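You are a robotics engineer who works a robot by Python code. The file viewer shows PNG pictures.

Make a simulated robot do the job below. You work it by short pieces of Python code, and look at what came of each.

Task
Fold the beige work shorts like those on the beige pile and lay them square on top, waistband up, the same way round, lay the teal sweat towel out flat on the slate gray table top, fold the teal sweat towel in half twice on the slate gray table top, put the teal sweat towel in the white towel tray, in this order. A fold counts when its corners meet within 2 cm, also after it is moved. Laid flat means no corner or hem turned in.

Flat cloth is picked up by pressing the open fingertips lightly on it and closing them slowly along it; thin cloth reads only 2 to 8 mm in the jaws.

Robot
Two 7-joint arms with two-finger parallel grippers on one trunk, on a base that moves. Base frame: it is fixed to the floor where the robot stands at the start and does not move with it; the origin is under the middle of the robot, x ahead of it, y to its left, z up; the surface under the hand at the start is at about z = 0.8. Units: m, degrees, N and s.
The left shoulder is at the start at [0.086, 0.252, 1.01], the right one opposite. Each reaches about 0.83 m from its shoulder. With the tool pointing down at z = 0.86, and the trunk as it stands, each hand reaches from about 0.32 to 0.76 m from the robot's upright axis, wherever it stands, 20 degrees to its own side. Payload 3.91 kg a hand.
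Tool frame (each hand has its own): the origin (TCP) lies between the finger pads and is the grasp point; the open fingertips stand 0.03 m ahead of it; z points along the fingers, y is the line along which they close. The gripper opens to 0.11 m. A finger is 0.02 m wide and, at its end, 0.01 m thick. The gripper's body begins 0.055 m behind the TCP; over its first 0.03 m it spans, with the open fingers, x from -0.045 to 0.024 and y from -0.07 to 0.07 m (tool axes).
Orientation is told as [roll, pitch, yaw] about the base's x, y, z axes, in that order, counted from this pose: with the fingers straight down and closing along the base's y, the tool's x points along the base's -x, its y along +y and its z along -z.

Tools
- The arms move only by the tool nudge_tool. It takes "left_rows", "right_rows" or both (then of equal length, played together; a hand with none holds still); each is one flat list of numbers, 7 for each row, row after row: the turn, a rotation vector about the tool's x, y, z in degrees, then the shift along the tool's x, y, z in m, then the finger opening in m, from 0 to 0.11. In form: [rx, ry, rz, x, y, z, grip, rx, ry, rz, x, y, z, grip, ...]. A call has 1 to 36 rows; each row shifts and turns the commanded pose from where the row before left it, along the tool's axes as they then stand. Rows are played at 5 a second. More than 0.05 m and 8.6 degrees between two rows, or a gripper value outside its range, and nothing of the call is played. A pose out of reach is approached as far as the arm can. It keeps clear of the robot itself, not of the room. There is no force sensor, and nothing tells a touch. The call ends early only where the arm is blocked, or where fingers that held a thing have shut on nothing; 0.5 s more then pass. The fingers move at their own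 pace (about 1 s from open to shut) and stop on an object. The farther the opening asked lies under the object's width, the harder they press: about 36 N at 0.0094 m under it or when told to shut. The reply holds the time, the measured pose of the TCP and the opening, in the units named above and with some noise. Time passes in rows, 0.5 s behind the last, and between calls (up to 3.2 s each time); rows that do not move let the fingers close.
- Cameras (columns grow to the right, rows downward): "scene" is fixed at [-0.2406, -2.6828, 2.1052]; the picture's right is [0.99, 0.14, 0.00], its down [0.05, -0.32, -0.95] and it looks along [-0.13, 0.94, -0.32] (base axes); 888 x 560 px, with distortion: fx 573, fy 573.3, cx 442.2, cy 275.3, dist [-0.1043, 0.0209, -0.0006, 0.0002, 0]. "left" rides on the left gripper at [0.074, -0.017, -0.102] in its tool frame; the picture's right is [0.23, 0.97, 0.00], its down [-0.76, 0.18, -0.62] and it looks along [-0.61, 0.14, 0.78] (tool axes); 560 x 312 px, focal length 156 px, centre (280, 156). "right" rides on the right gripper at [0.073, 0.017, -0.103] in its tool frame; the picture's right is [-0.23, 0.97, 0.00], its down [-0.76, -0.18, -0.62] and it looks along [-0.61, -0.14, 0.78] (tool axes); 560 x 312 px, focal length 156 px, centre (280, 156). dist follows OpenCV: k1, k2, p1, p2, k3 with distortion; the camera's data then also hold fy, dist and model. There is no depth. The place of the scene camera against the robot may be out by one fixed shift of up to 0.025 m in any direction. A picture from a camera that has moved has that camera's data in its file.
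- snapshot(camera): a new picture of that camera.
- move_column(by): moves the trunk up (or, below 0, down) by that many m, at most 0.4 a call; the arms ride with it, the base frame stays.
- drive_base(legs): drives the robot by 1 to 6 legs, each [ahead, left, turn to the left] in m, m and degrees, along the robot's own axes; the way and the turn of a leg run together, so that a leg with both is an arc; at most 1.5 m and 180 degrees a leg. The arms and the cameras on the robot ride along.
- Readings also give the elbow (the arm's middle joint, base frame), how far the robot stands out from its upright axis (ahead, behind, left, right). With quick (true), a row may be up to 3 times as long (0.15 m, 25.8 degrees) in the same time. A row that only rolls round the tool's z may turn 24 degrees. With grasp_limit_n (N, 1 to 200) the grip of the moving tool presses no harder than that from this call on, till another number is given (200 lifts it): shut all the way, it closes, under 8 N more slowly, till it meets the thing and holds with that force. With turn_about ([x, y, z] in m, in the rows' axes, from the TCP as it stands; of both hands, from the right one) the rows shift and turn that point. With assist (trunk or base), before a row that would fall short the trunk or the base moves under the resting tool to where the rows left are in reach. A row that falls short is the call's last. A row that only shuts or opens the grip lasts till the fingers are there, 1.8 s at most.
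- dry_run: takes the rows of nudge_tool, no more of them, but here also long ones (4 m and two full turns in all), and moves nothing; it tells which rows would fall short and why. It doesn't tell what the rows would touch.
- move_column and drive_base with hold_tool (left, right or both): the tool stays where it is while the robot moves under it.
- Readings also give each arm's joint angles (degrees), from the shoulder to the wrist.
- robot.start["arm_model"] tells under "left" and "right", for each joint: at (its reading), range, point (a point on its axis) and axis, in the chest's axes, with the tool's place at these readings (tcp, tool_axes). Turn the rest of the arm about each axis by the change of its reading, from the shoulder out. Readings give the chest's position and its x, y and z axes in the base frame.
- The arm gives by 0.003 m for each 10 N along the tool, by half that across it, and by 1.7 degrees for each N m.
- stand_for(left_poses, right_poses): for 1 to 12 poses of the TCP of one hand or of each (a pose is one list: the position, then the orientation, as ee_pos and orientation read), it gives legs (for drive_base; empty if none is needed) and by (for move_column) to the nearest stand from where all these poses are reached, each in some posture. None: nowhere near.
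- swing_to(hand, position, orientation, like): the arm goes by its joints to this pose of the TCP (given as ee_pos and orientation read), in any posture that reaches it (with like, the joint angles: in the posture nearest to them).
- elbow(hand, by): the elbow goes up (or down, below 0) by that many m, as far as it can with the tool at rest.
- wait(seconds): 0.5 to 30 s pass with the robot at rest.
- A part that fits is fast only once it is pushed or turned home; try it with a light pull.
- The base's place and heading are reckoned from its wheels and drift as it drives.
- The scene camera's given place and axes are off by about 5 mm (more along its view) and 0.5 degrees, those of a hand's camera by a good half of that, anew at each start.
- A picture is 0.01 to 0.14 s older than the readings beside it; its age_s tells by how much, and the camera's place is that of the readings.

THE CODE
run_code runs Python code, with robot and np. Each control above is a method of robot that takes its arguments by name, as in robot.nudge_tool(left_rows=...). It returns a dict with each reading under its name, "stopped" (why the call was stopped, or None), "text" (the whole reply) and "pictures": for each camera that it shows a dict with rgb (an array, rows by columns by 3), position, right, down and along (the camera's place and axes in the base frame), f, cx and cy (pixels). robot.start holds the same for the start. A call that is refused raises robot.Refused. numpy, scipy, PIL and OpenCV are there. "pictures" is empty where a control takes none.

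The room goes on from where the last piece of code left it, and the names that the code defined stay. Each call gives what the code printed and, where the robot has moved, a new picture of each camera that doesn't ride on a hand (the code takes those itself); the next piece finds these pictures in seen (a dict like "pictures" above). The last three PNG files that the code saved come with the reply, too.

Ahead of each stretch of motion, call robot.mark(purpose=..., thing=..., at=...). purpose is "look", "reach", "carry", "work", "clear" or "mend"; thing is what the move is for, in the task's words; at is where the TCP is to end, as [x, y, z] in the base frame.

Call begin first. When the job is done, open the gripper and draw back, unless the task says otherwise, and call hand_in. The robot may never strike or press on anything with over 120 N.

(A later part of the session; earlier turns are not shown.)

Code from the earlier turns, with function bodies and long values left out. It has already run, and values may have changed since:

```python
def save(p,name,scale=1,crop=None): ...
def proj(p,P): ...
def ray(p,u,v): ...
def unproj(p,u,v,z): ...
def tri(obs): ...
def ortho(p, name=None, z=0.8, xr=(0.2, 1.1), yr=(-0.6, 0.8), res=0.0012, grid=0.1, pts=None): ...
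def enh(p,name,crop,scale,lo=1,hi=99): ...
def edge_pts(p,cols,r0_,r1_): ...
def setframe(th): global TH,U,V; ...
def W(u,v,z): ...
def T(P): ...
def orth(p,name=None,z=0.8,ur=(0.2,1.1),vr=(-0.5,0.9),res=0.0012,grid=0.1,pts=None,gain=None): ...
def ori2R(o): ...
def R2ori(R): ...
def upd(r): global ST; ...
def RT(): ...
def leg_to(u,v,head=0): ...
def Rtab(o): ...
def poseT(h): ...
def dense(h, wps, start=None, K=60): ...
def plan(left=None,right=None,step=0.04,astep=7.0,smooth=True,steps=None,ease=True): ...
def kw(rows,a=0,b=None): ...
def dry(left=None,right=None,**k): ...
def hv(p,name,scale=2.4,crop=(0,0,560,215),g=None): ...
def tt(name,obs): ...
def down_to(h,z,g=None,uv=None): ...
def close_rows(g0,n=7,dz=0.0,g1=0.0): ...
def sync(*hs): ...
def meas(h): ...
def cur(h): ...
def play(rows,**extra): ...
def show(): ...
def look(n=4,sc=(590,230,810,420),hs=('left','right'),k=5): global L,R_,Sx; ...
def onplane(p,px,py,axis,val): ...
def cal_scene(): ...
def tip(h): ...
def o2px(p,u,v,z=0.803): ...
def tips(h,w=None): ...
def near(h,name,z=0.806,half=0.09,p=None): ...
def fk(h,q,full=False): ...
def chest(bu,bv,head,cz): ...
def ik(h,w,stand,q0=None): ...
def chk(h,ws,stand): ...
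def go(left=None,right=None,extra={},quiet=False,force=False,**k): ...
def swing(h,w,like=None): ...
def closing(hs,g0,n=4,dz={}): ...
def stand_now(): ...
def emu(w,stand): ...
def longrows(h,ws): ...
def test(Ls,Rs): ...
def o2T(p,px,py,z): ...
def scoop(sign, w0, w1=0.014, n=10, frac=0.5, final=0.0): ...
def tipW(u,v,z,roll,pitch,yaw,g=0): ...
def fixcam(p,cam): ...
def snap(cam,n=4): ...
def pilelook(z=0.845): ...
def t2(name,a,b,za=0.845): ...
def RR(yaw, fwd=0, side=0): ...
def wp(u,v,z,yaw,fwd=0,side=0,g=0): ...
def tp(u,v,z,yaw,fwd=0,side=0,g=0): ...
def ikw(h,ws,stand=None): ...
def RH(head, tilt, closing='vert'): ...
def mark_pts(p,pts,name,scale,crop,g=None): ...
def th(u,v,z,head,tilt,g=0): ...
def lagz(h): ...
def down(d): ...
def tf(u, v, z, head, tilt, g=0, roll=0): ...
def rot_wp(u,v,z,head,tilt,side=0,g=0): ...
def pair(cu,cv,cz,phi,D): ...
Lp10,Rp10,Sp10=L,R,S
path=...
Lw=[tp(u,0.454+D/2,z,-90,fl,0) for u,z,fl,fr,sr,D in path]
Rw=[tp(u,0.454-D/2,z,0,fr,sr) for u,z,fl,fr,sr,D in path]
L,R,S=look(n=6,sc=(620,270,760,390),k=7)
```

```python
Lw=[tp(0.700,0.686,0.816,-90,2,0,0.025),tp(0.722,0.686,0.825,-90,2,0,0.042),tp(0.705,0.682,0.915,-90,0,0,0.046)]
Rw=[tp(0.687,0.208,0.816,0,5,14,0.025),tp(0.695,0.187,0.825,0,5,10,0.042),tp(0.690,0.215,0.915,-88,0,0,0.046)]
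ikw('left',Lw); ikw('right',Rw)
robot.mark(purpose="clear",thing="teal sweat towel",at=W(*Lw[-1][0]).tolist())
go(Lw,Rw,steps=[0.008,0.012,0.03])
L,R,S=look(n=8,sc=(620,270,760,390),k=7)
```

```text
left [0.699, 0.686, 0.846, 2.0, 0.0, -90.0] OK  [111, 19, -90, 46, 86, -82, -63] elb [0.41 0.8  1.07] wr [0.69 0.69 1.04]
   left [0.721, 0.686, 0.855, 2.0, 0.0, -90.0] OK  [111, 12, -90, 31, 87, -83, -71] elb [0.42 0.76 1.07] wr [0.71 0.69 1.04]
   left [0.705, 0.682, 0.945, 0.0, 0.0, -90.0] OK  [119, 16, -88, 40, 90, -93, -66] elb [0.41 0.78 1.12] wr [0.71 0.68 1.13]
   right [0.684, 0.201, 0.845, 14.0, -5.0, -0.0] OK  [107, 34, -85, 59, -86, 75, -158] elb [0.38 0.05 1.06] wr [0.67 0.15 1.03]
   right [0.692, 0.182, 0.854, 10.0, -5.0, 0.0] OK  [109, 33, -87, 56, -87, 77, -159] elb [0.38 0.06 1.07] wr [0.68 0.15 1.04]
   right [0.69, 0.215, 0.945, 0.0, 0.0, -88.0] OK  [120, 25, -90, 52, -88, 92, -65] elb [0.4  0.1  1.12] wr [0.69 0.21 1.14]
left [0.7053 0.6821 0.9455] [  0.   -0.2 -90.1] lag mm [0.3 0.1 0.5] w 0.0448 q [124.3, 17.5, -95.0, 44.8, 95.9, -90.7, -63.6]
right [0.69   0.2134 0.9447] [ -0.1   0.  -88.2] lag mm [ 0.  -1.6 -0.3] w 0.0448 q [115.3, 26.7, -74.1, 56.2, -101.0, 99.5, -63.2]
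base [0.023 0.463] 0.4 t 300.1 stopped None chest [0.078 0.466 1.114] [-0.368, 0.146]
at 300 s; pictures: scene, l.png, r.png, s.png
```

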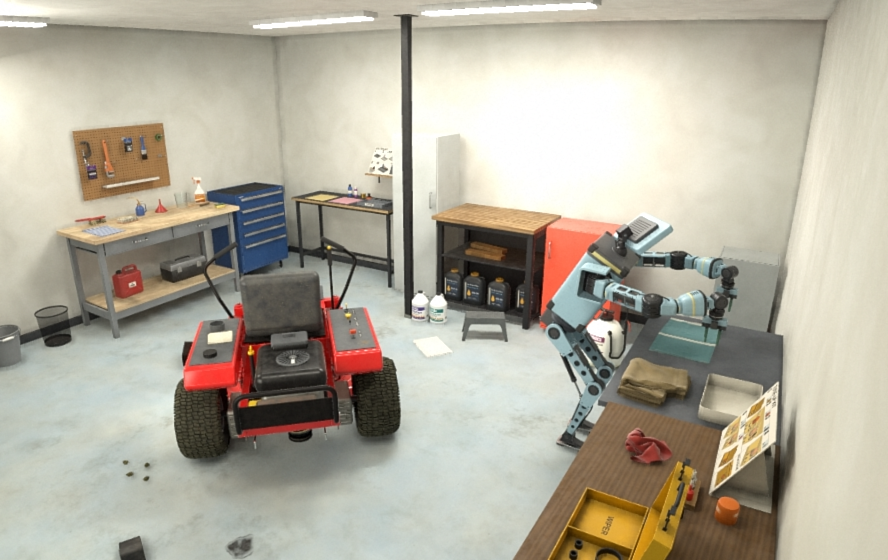

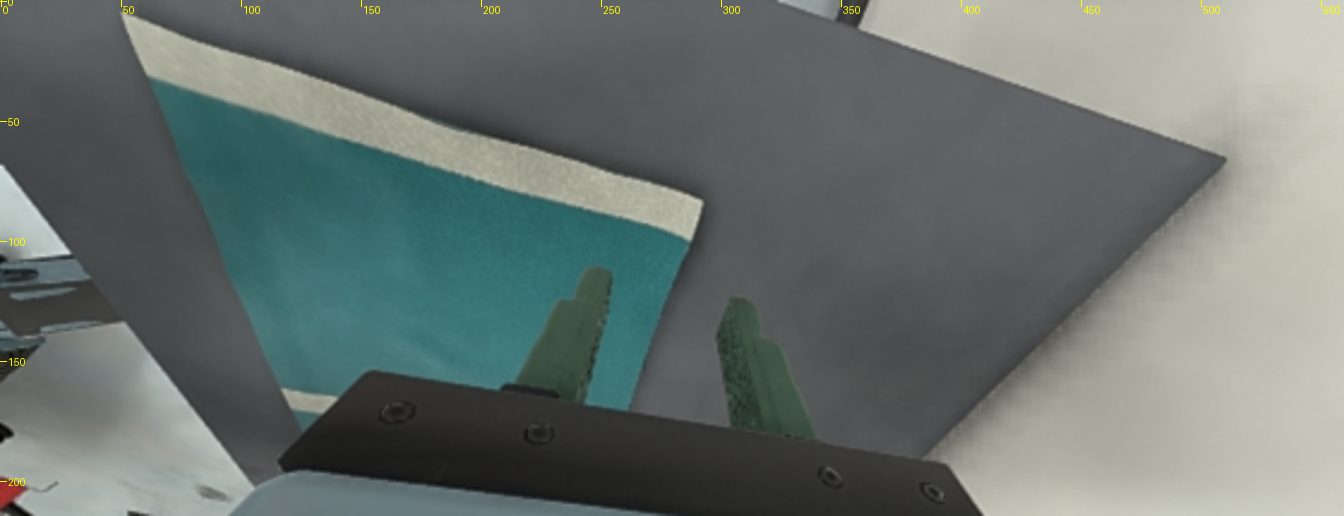

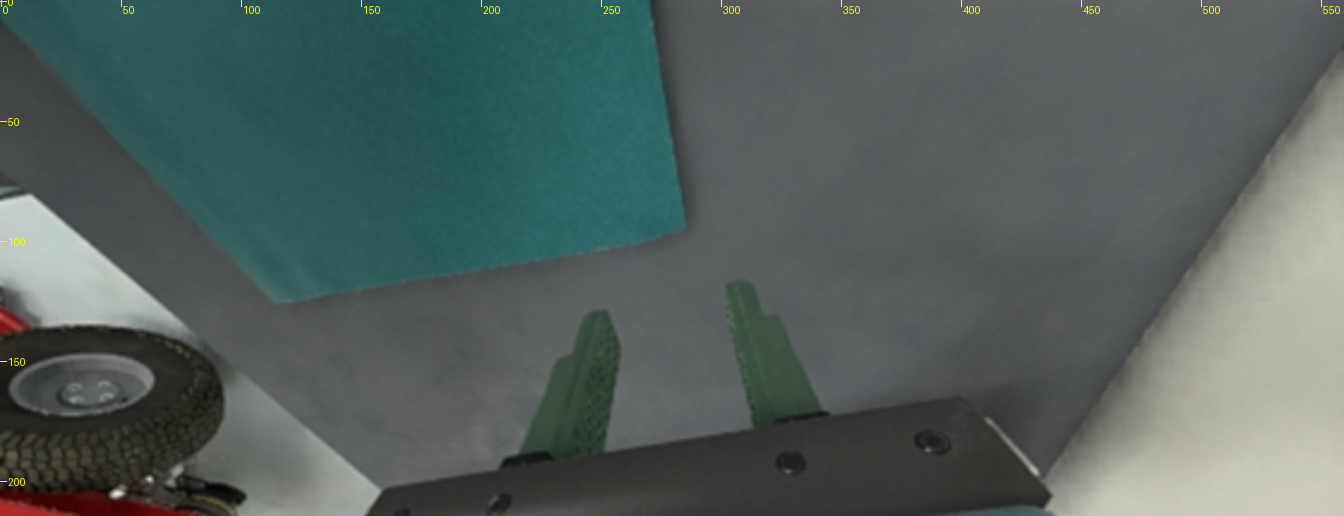

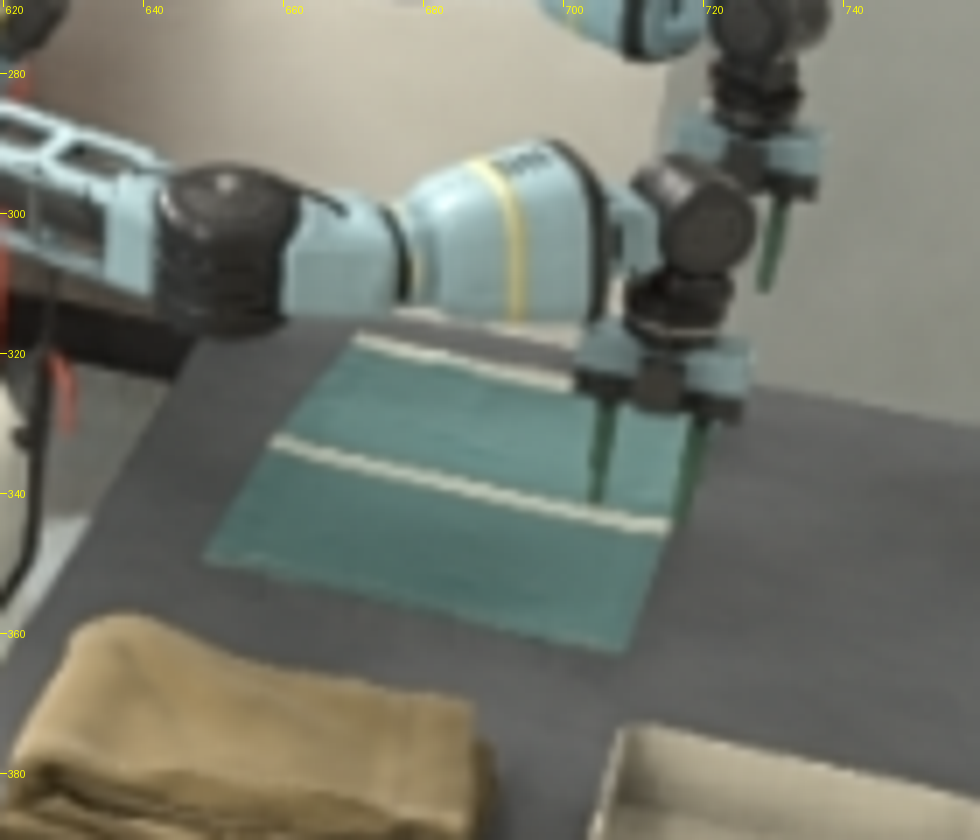

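```python
Lp11,Rp11,Sp11=snap('left',10),snap('right',10),snap('scene',10)
orth(Lp11,'ol.png',z=0.804,ur=(0.36,0.76),vr=(0.40,0.78),res=0.0004,grid=0.02,gain=(20,200))
orth(Rp11,'or.png',z=0.805,ur=(0.36,0.76),vr=(0.12,0.45),res=0.0004,grid=0.02,gain=(20,160))
orth(Sp11,'os.png',z=0.804,ur=(0.3,0.8),vr=(0.1,0.8),res=0.0007,grid=0.05)
print(o2T(Lp11,292.7,83.5,0.804),o2T(Lp11,50,4.5,0.804),o2T(Rp11,285.3,94.5,0.805),o2T(Rp11,114,125.5,0.805))
```

```text
[0.7245 0.6945 0.804 ] [0.4392 0.7108 0.804 ] [0.6994 0.2118 0.805 ] [0.4036 0.2176 0.805 ]
at 300 s; pictures: ol.png, or.png, os.png
```

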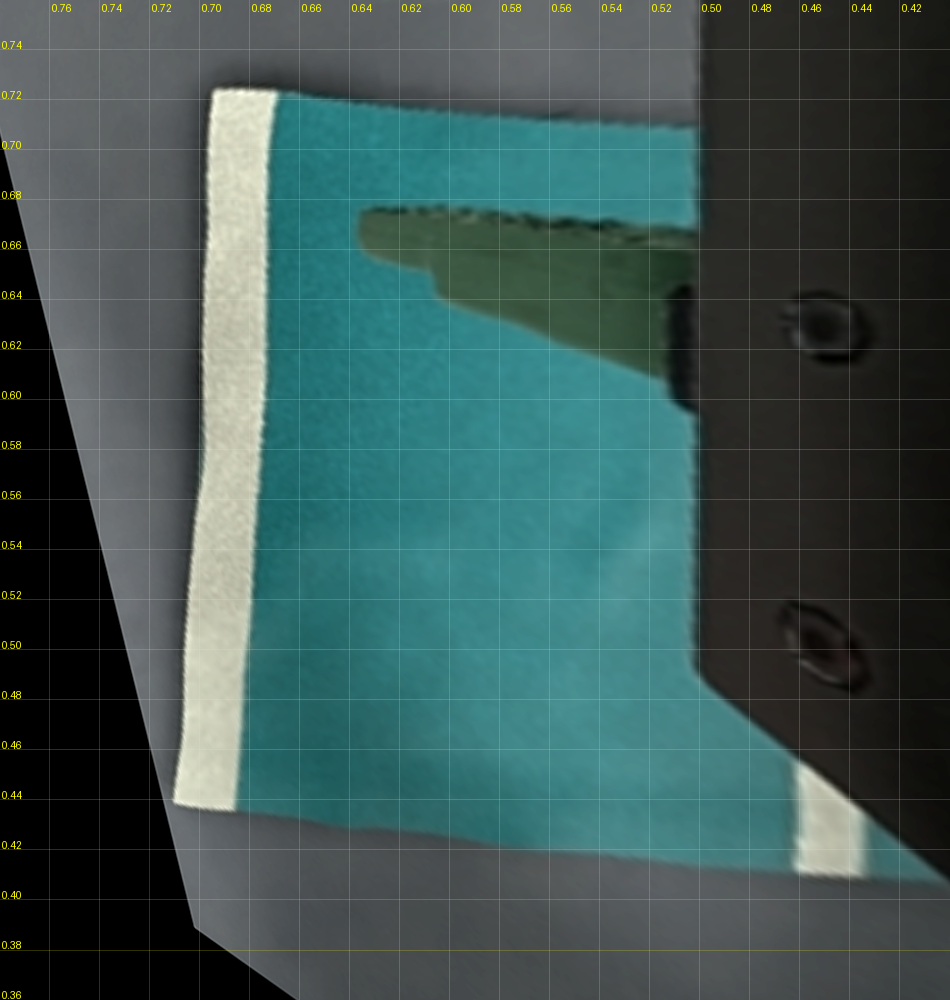

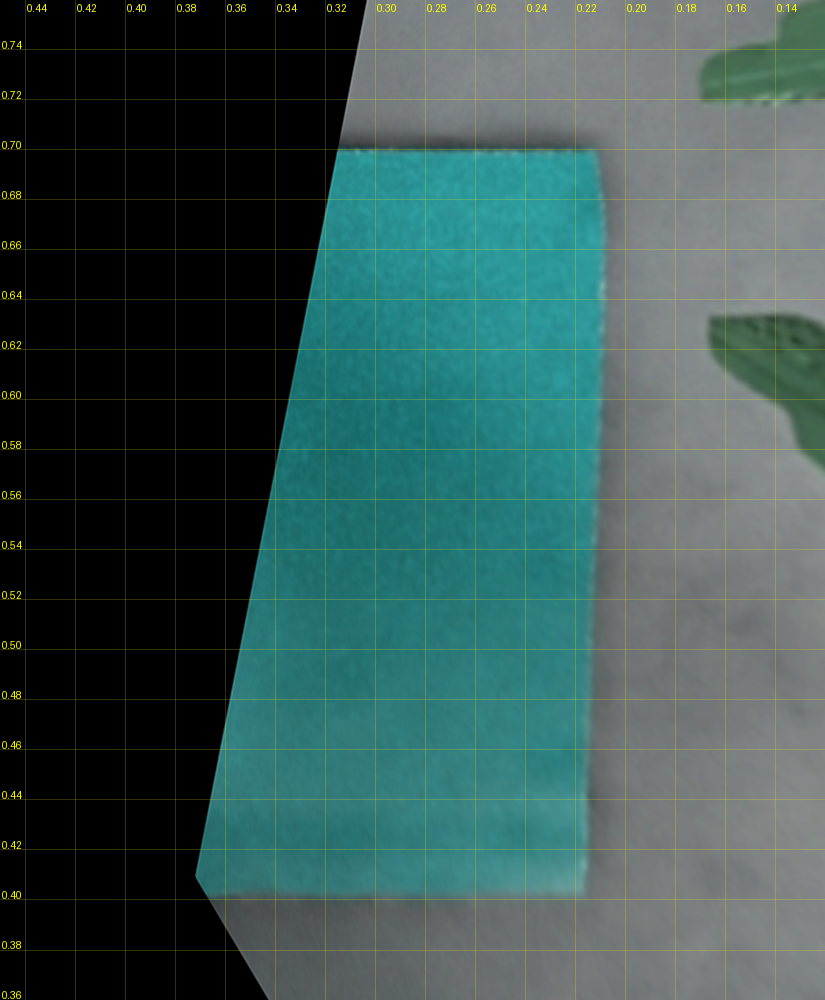

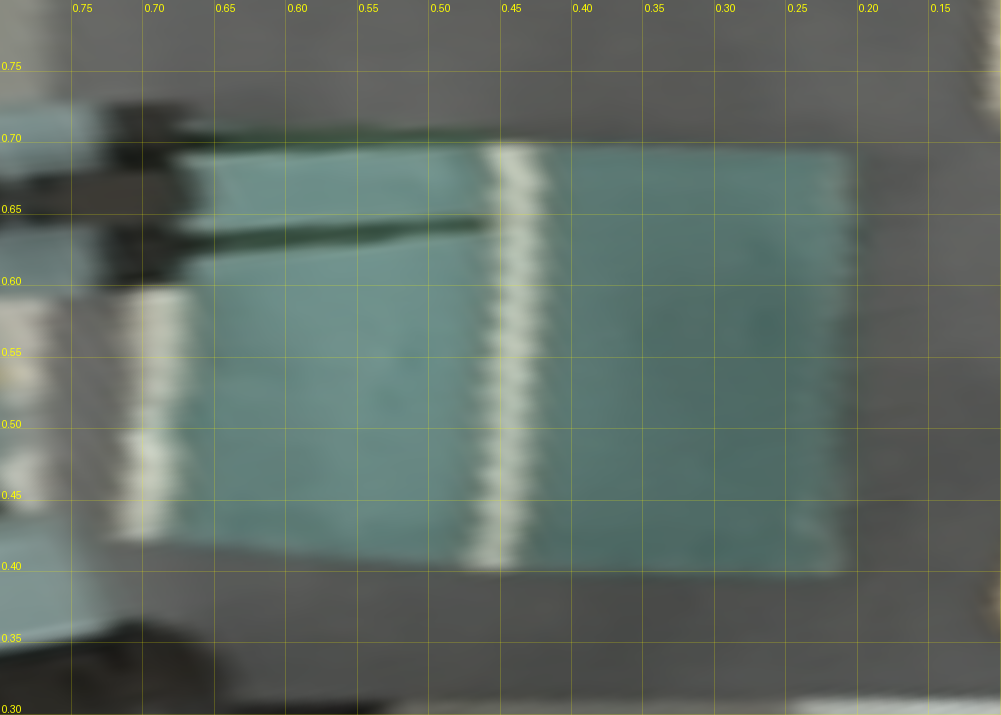

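```python
upd(robot.wait(seconds=1.0))
robot.mark(purpose="reach",thing="teal sweat towel",at=W(0.72,0.678,0.945).tolist())
r=upd(robot.drive_base(legs=[leg_to(0.062,0.463,0.4)])); sync(); show()
L,R=snap('left',8),snap('right',8); Lp12,Rp12=L,R
orth(L,'ol.png',z=0.804,ur=(0.40,0.80),vr=(0.55,0.78),res=0.0004,grid=0.02,gain=(20,200))
orth(R,'or.png',z=0.805,ur=(0.36,0.76),vr=(0.12,0.35),res=0.0004,grid=0.02,gain=(20,160))
```

```text
left [0.7443 0.6813 0.9456] [  0.1   0.1 -90.1] lag mm [0. 0. 0.] w 0.0448 q [124.3, 17.3, -95.1, 44.6, 95.8, -90.7, -63.6]
right [0.7284 0.2132 0.945 ] [  0.    0.1 -88. ] lag mm [0. 0. 0.] w 0.0448 q [115.3, 26.7, -74.1, 56.2, -101.0, 99.5, -63.3]
base [0.064 0.464] 0.5 t 302.5 stopped None chest [0.116 0.465 1.114] [-0.368, 0.146]
at 303 s; pictures: scene, ol.png, or.png
```

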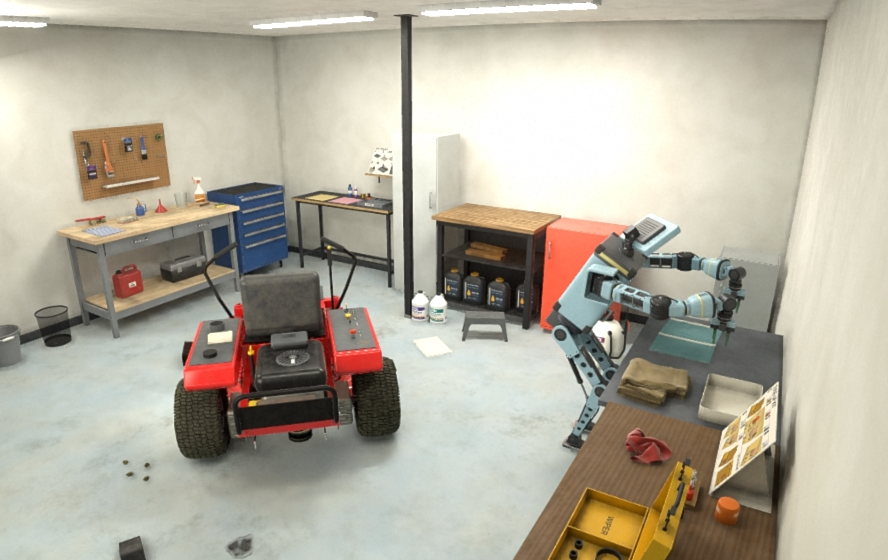

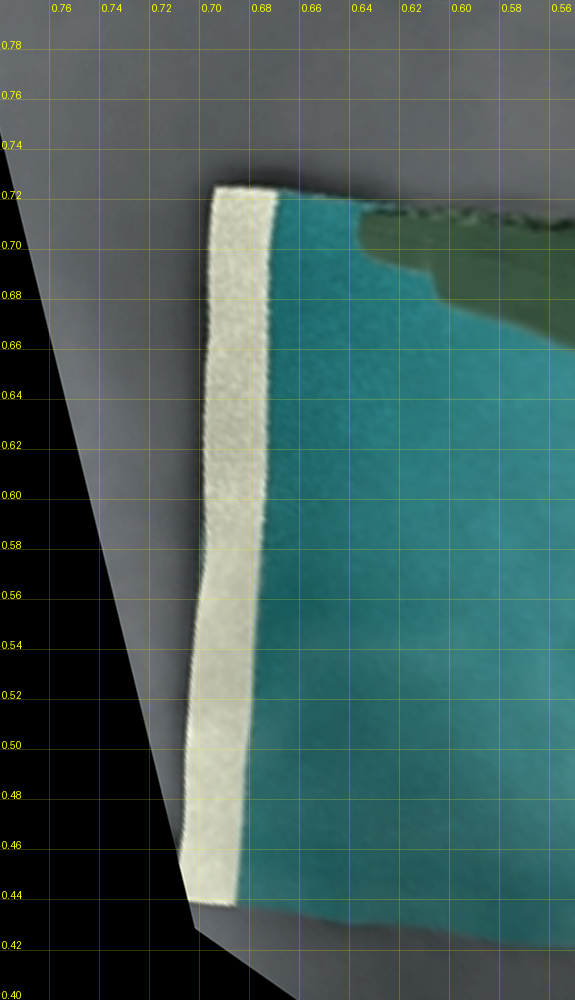

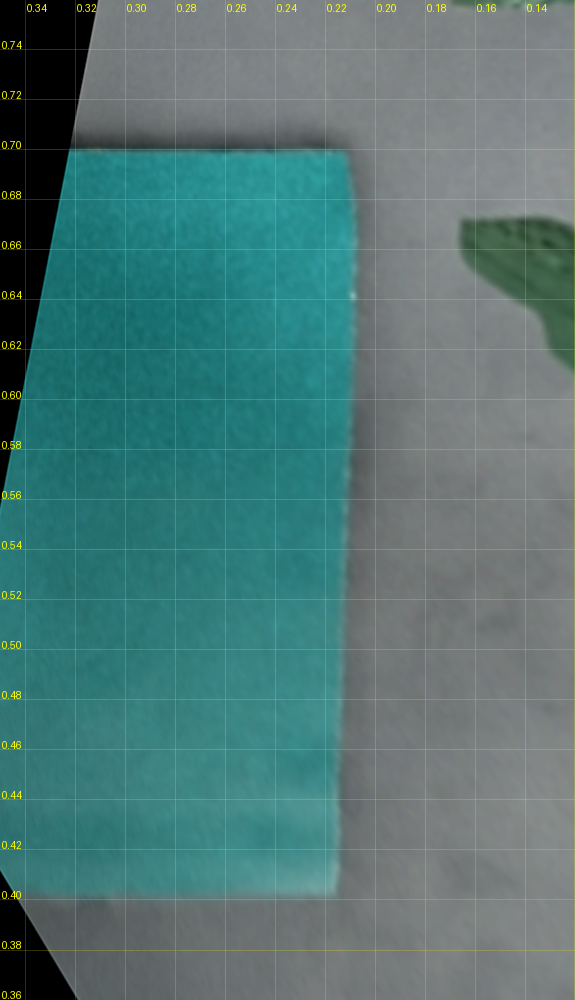

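```python
Lw=[tp(0.722,0.679,0.835,-92,-4,0,0.042),tp(0.721,0.679,0.8025,-92,-4,0,0.042)]
Rw=[tp(0.697,0.227,0.836,-90,-4,0,0.042),tp(0.6965,0.2275,0.8035,-90,-4,0,0.042)]
ikw('left',Lw); ikw('right',Rw)
robot.mark(purpose="reach",thing="teal sweat towel",at=W(*Lw[-1][0]).tolist())
go(Lw,Rw,steps=[0.03,0.01])
near('left','ol.png',z=0.804,half=0.06); near('right','or.png',z=0.805,half=0.06)
```

```text
left [0.724, 0.679, 0.865, -3.998, -0.139, -91.995] OK  [112, 17, -89, 44, 89, -90, -65] elb [0.45 0.79 1.08] wr [0.74 0.68 1.05]
   left [0.723, 0.679, 0.832, -3.998, -0.139, -91.995] OK  [109, 17, -89, 43, 88, -87, -66] elb [0.45 0.79 1.06] wr [0.74 0.68 1.02]
   right [0.699, 0.227, 0.866, -4.0, 0.0, -90.0] OK  [113, 28, -92, 60, -89, 88, -57] elb [0.44 0.09 1.08] wr [0.71 0.23 1.06]
   right [0.699, 0.228, 0.833, -4.0, 0.0, -90.0] OK  [110, 27, -93, 58, -90, 85, -58] elb [0.44 0.09 1.07] wr [0.71 0.23 1.02]
left [0.7233 0.6787 0.8321] [ -3.8  -0.2 -91.9] lag mm [ 0.3 -0.3 -0.3] w 0.0416 q [114.4, 18.0, -96.9, 46.7, 94.1, -83.8, -64.1]
right [0.6991 0.2269 0.8341] [ -3.7  -0.1 -90. ] lag mm [ 0.5 -0.6  0.7] w 0.0416 q [104.8, 28.1, -76.4, 61.8, -102.5, 92.7, -57.2]
base [0.064 0.464] 0.5 t 304.3 stopped None chest [0.117 0.465 1.114] [-0.368, 0.146]
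at 304 s; pictures: scene, ol.png, or.png
```

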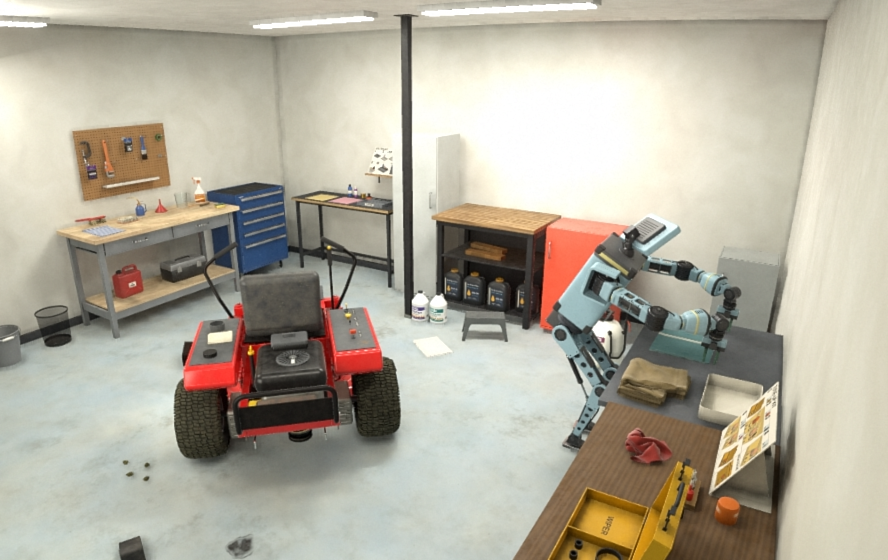

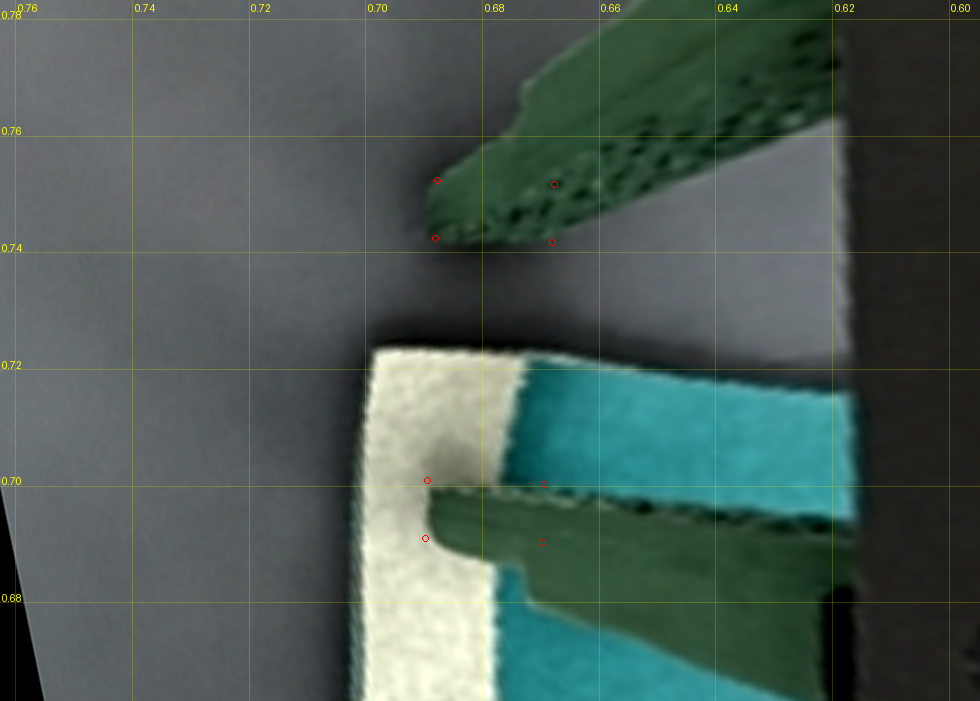

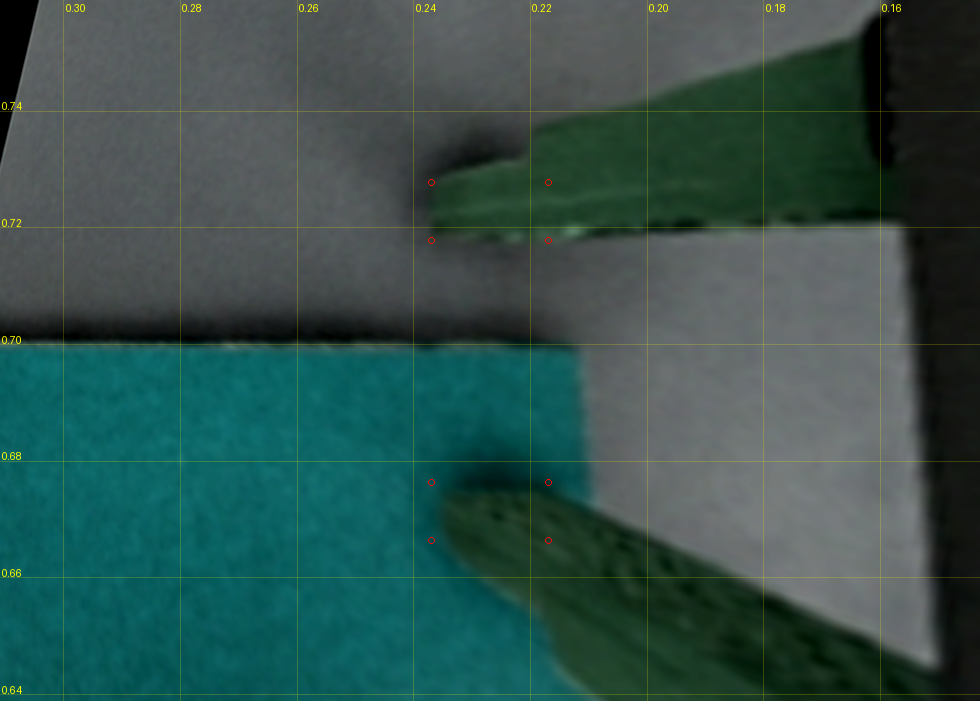

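```python
down({'left':0.0035,'right':0.0015}); print(lagz('left'),lagz('right'))
if lagz('left')<0.8:
    down({'left':0.002}); print(lagz('left'))
if lagz('left')>0.8 and lagz('right')>0.8:
    play({'left':scoop(-1,0.042,0.014,n=8,frac=0.5),'right':scoop(-1,0.042,0.014,n=8,frac=0.5)})
show()
L=snap('left',8);R=snap('right',8); hv(L,'l.png',6,(190,50,380,190),g=(10,220)); hv(R,'r.png',6,(190,50,380,190),g=(10,200))
```

```text
0.2730784922052587 1.9730784922051825
1.0730784922051706
left [0.7096 0.679  0.8288] [ -3.9  -0.2 -91.9] lag mm [ 0.5 -0.4  0.9] w 0.0049 q [114.2, 21.2, -96.8, 53.5, 93.3, -83.3, -60.4]
right [0.685  0.2273 0.8348] [ -3.7   0.  -89.9] lag mm [ 0.3 -0.2  1.9] w 0.0049 q [104.1, 30.6, -76.3, 67.2, -102.2, 93.1, -54.4]
base [0.064 0.464] 0.5 t 312.3 stopped None chest [0.116 0.465 1.114] [-0.368, 0.146]
at 312 s; pictures: scene, l.png, r.png
```

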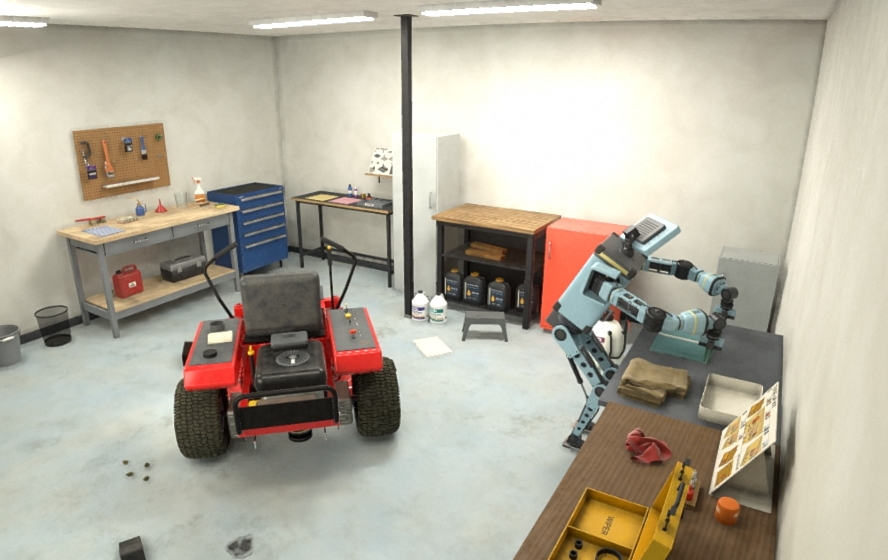

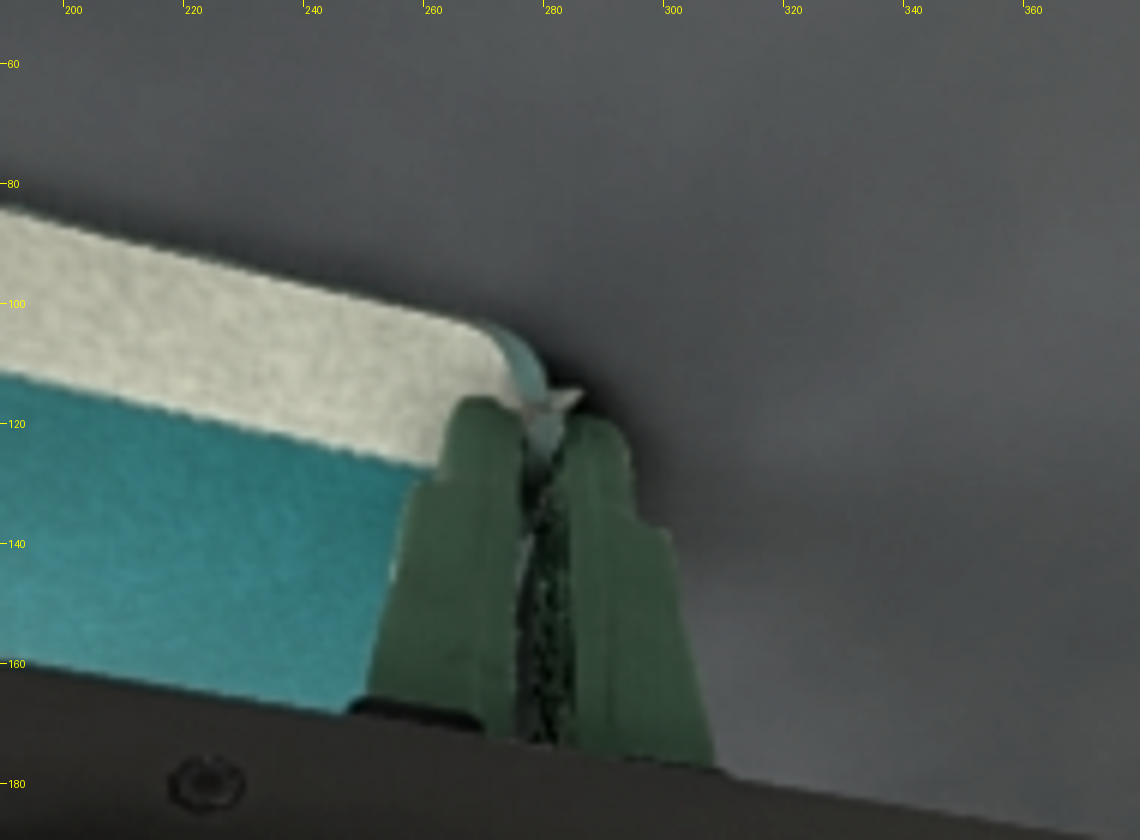

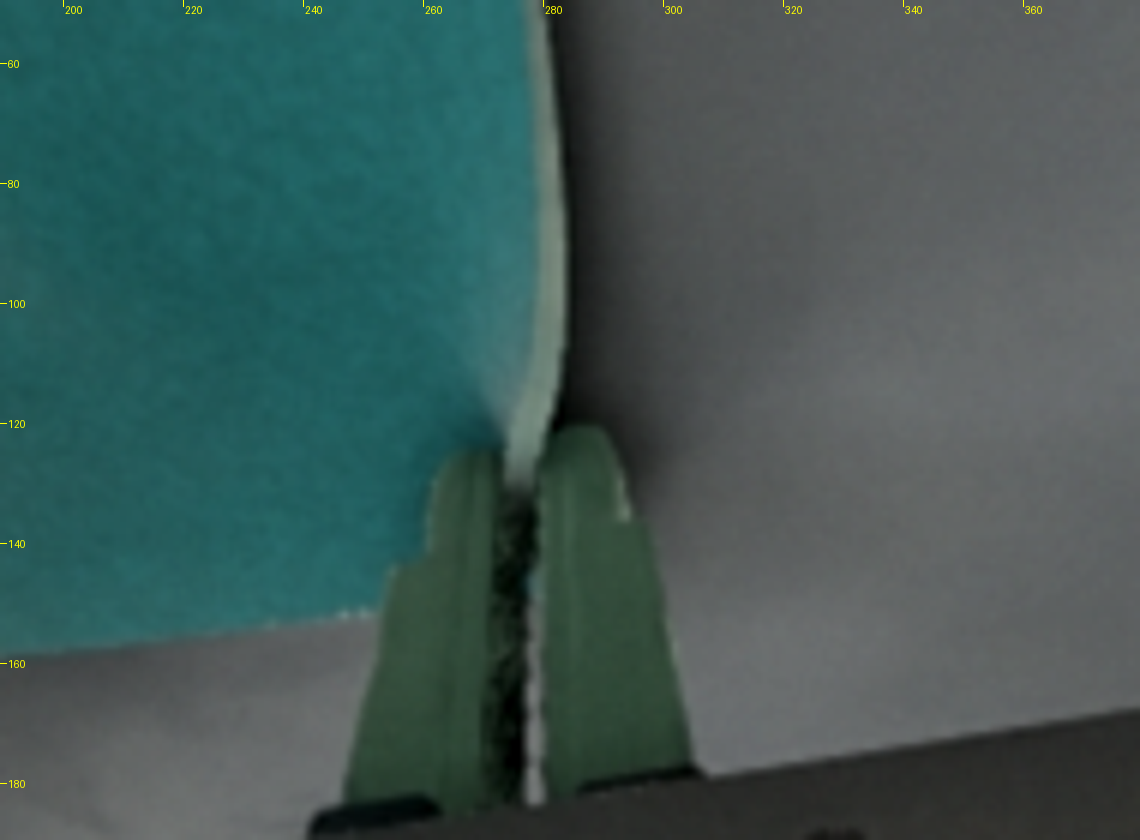

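```python
a0=np.array([0.7075,0.679]);a1=np.array([0.461,0.690]); b0=np.array([0.683,0.2275]);b1=np.array([0.426,0.237])
prof=[(0.04,0.835,-4),(0.22,0.885,0),(0.50,0.905,6),(0.78,0.878,12),(0.96,0.828,16)]
Lw=[tp(*(a0+(a1-a0)*s),z-0.002,-92-2*s,f) for s,z,f in prof]; Rw=[tp(*(b0+(b1-b0)*s),z+0.002,-90-2*s,f) for s,z,f in prof]
ikw('left',Lw); ikw('right',Rw)
robot.mark(purpose="work",thing="teal sweat towel",at=W(*Lw[-1][0]).tolist())
go(Lw,Rw,steps=[0.018,0.025,0.028,0.028,0.02])
L,R,S=look(n=8,sc=(620,270,760,390),k=7)
orth(L,'l.png',z=0.804,ur=(0.38,0.66),vr=(0.56,0.78),res=0.0003,grid=0.02,gain=(20,200),pts=tips('left'))
orth(R,'r.png',z=0.806,ur=(0.34,0.62),vr=(0.14,0.36),res=0.0003,grid=0.02,gain=(20,160),pts=tips('right'))
```

```text
left [0.7, 0.679, 0.863, -3.997, -0.145, -92.075] OK  [112, 23, -90, 57, 89, -89, -59] elb [0.44 0.82 1.08] wr [0.71 0.68 1.05]
   left [0.653, 0.681, 0.913, 0.0, 0.0, -92.44] OK  [116, 34, -88, 80, 89, -91, -47] elb [0.42 0.88 1.1 ] wr [0.65 0.68 1.1 ]
   left [0.581, 0.684, 0.933, 5.992, 0.313, -92.984] OK  [117, 45, -87, 105, 86, -90, -34] elb [0.38 0.93 1.11] wr [0.56 0.68 1.12]
   left [0.509, 0.688, 0.905, 11.978, 0.74, -93.482] OK  [113, 54, -88, 126, 76, -86, -22] elb [0.34 0.97 1.09] wr [0.47 0.69 1.09]
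   left [0.463, 0.69, 0.855, 15.964, 1.08, -93.769] OK  [106, 58, -93, 137, 62, -83, -14] elb [0.32 0.98 1.07] wr [0.41 0.69 1.04]
   right [0.675, 0.228, 0.867, -4.0, -0.006, -90.08] OK  [114, 32, -93, 69, -88, 88, -52] elb [0.43 0.06 1.09] wr [0.69 0.23 1.06]
   right [0.626, 0.23, 0.917, 0.0, 0.0, -90.44] OK  [118, 41, -91, 90, -89, 89, -41] elb [0.4  0.02 1.11] wr [0.63 0.23 1.11]
   right [0.551, 0.232, 0.937, 5.999, 0.105, -90.995] OK  [120, 51, -90, 113, -93, 89, -26] elb [ 0.36 -0.03  1.12] wr [0.53 0.23 1.13]
   right [0.476, 0.235, 0.909, 11.996, 0.324, -91.526] OK  [117, 59, -92, 134, -103, 86, -12] elb [ 0.33 -0.05  1.1 ] wr [0.44 0.23 1.1 ]
   right [0.428, 0.237, 0.859, 15.991, 0.529, -91.846] ERR 8 [114, 60, -102, 142, -116, 81, -3] elb [ 0.32 -0.06  1.09] wr [0.39 0.24 1.04]
NOT PLAYED: right hand would fall short: row 13, 14 (row 13: joint 4 at its end (1 is at the shoulder); short by 0.006 m and 0.0 degrees; the last pose is in reach with the trunk moved by 0.05 m; with assist the robot looks for a place from which the rows are in reach)
at 312 s; pictures: scene, s.png, l.png, r.png
```

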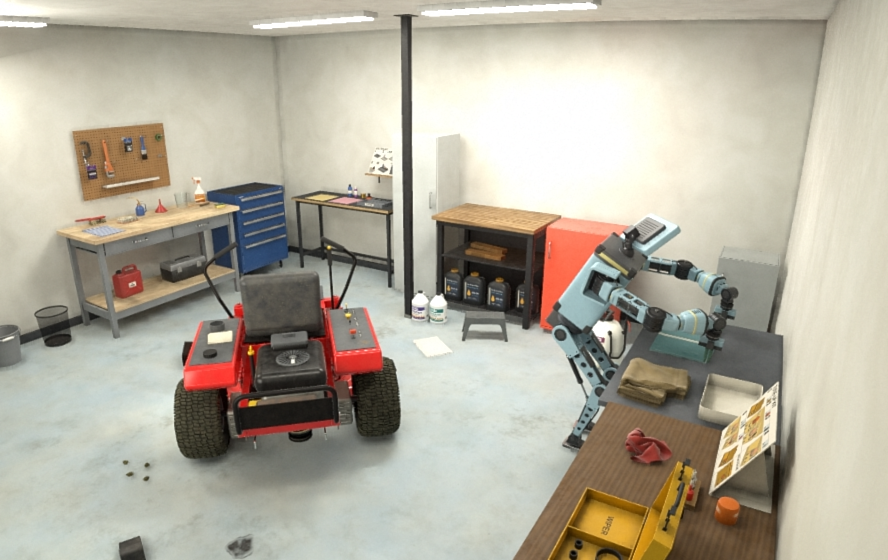

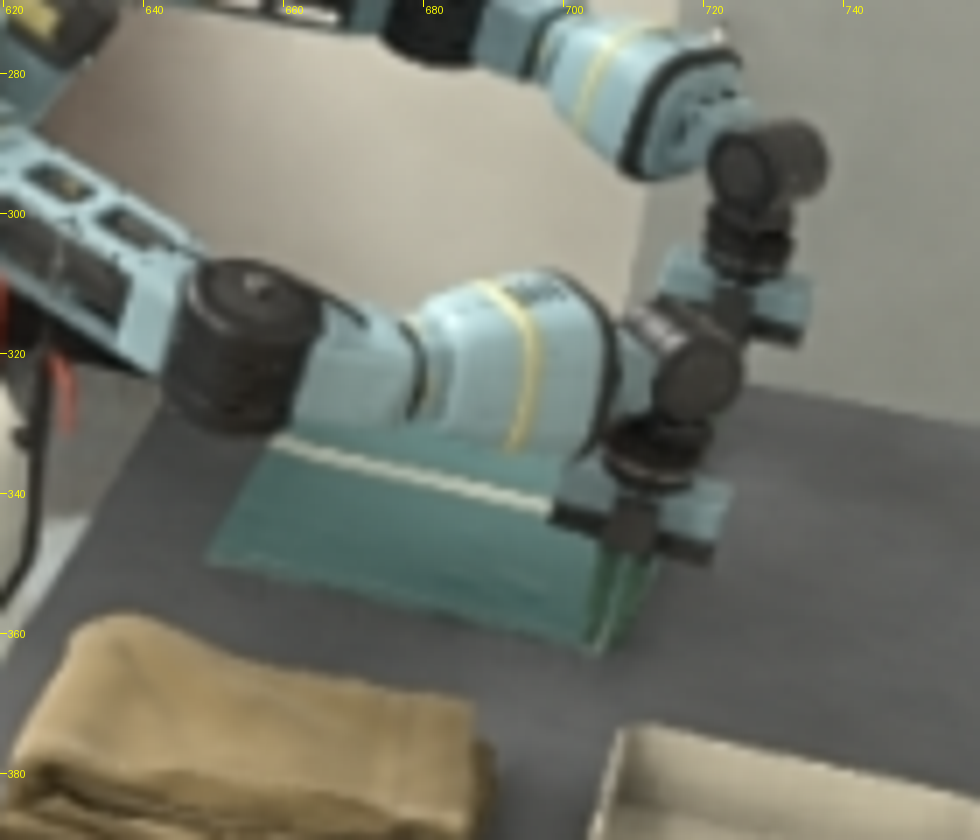

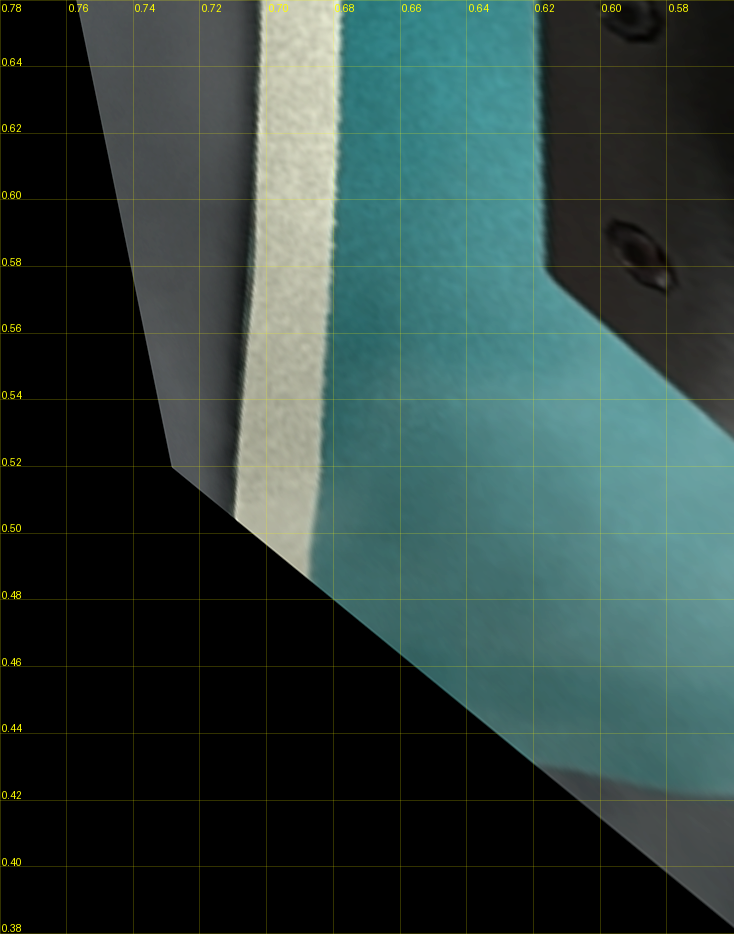

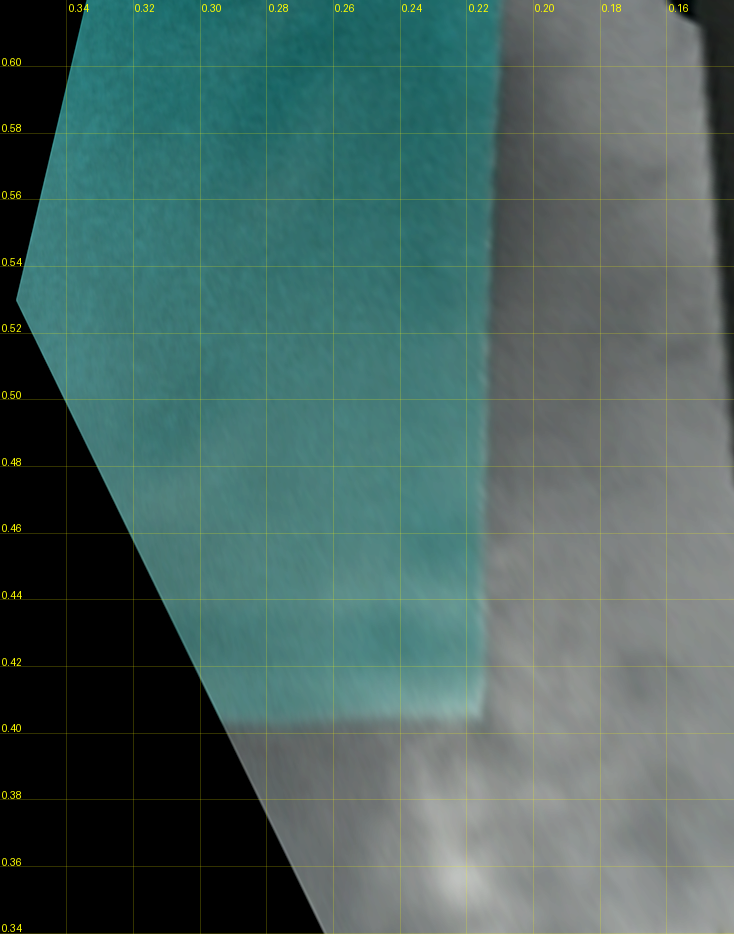

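```python
prof=[(0.04,0.835,-4,-4),(0.22,0.885,-1,-2),(0.50,0.905,4,0),(0.78,0.878,8,2),(0.96,0.828,10,3)]
Lw=[tp(*(a0+(a1-a0)*s),z-0.002,-92-2*s,f) for s,z,f,g in prof]; Rw=[tp(*(b0+(b1-b0)*s),z+0.002,-90-2*s,g) for s,z,f,g in prof]
print(test(Lw+[tp(0.435,0.69,0.815,-94,6,0,0.03)],Rw+[tp(0.40,0.237,0.817,-92,-2,0,0.03)]))
robot.mark(purpose="work",thing="teal sweat towel",at=W(*Lw[-1][0]).tolist())
go(Lw,Rw,steps=[0.018,0.025,0.028,0.028,0.02])
L,R,S=look(n=8,sc=(620,270,760,390),k=7)
orth(L,'l.png',z=0.804,ur=(0.38,0.66),vr=(0.56,0.78),res=0.0003,grid=0.02,gain=(20,200),pts=tips('left'))
orth(R,'r.png',z=0.806,ur=(0.34,0.62),vr=(0.14,0.36),res=0.0003,grid=0.02,gain=(20,160),pts=tips('right'))
```

```text
every row is in reach
left [0.4658 0.6891 0.8553] [ 10.    0.4 -93.6] lag mm [ 0.1 -0.5 -0.2] w 0.0028 q [119.9, 55.9, -103.5, 133.5, 71.1, -78.1, -14.1]
right [0.4348 0.2362 0.8592] [  3.    0.2 -92. ] lag mm [ 0.1 -0.4 -0.8] w 0.0028 q [95.3, 58.9, -75.0, 136.5, -105.6, 94.0, -12.1]
base [0.064 0.464] 0.5 t 315.5 stopped None chest [0.117 0.465 1.114] [-0.368, 0.146]
at 316 s; pictures: scene, s.png, l.png, r.png
```

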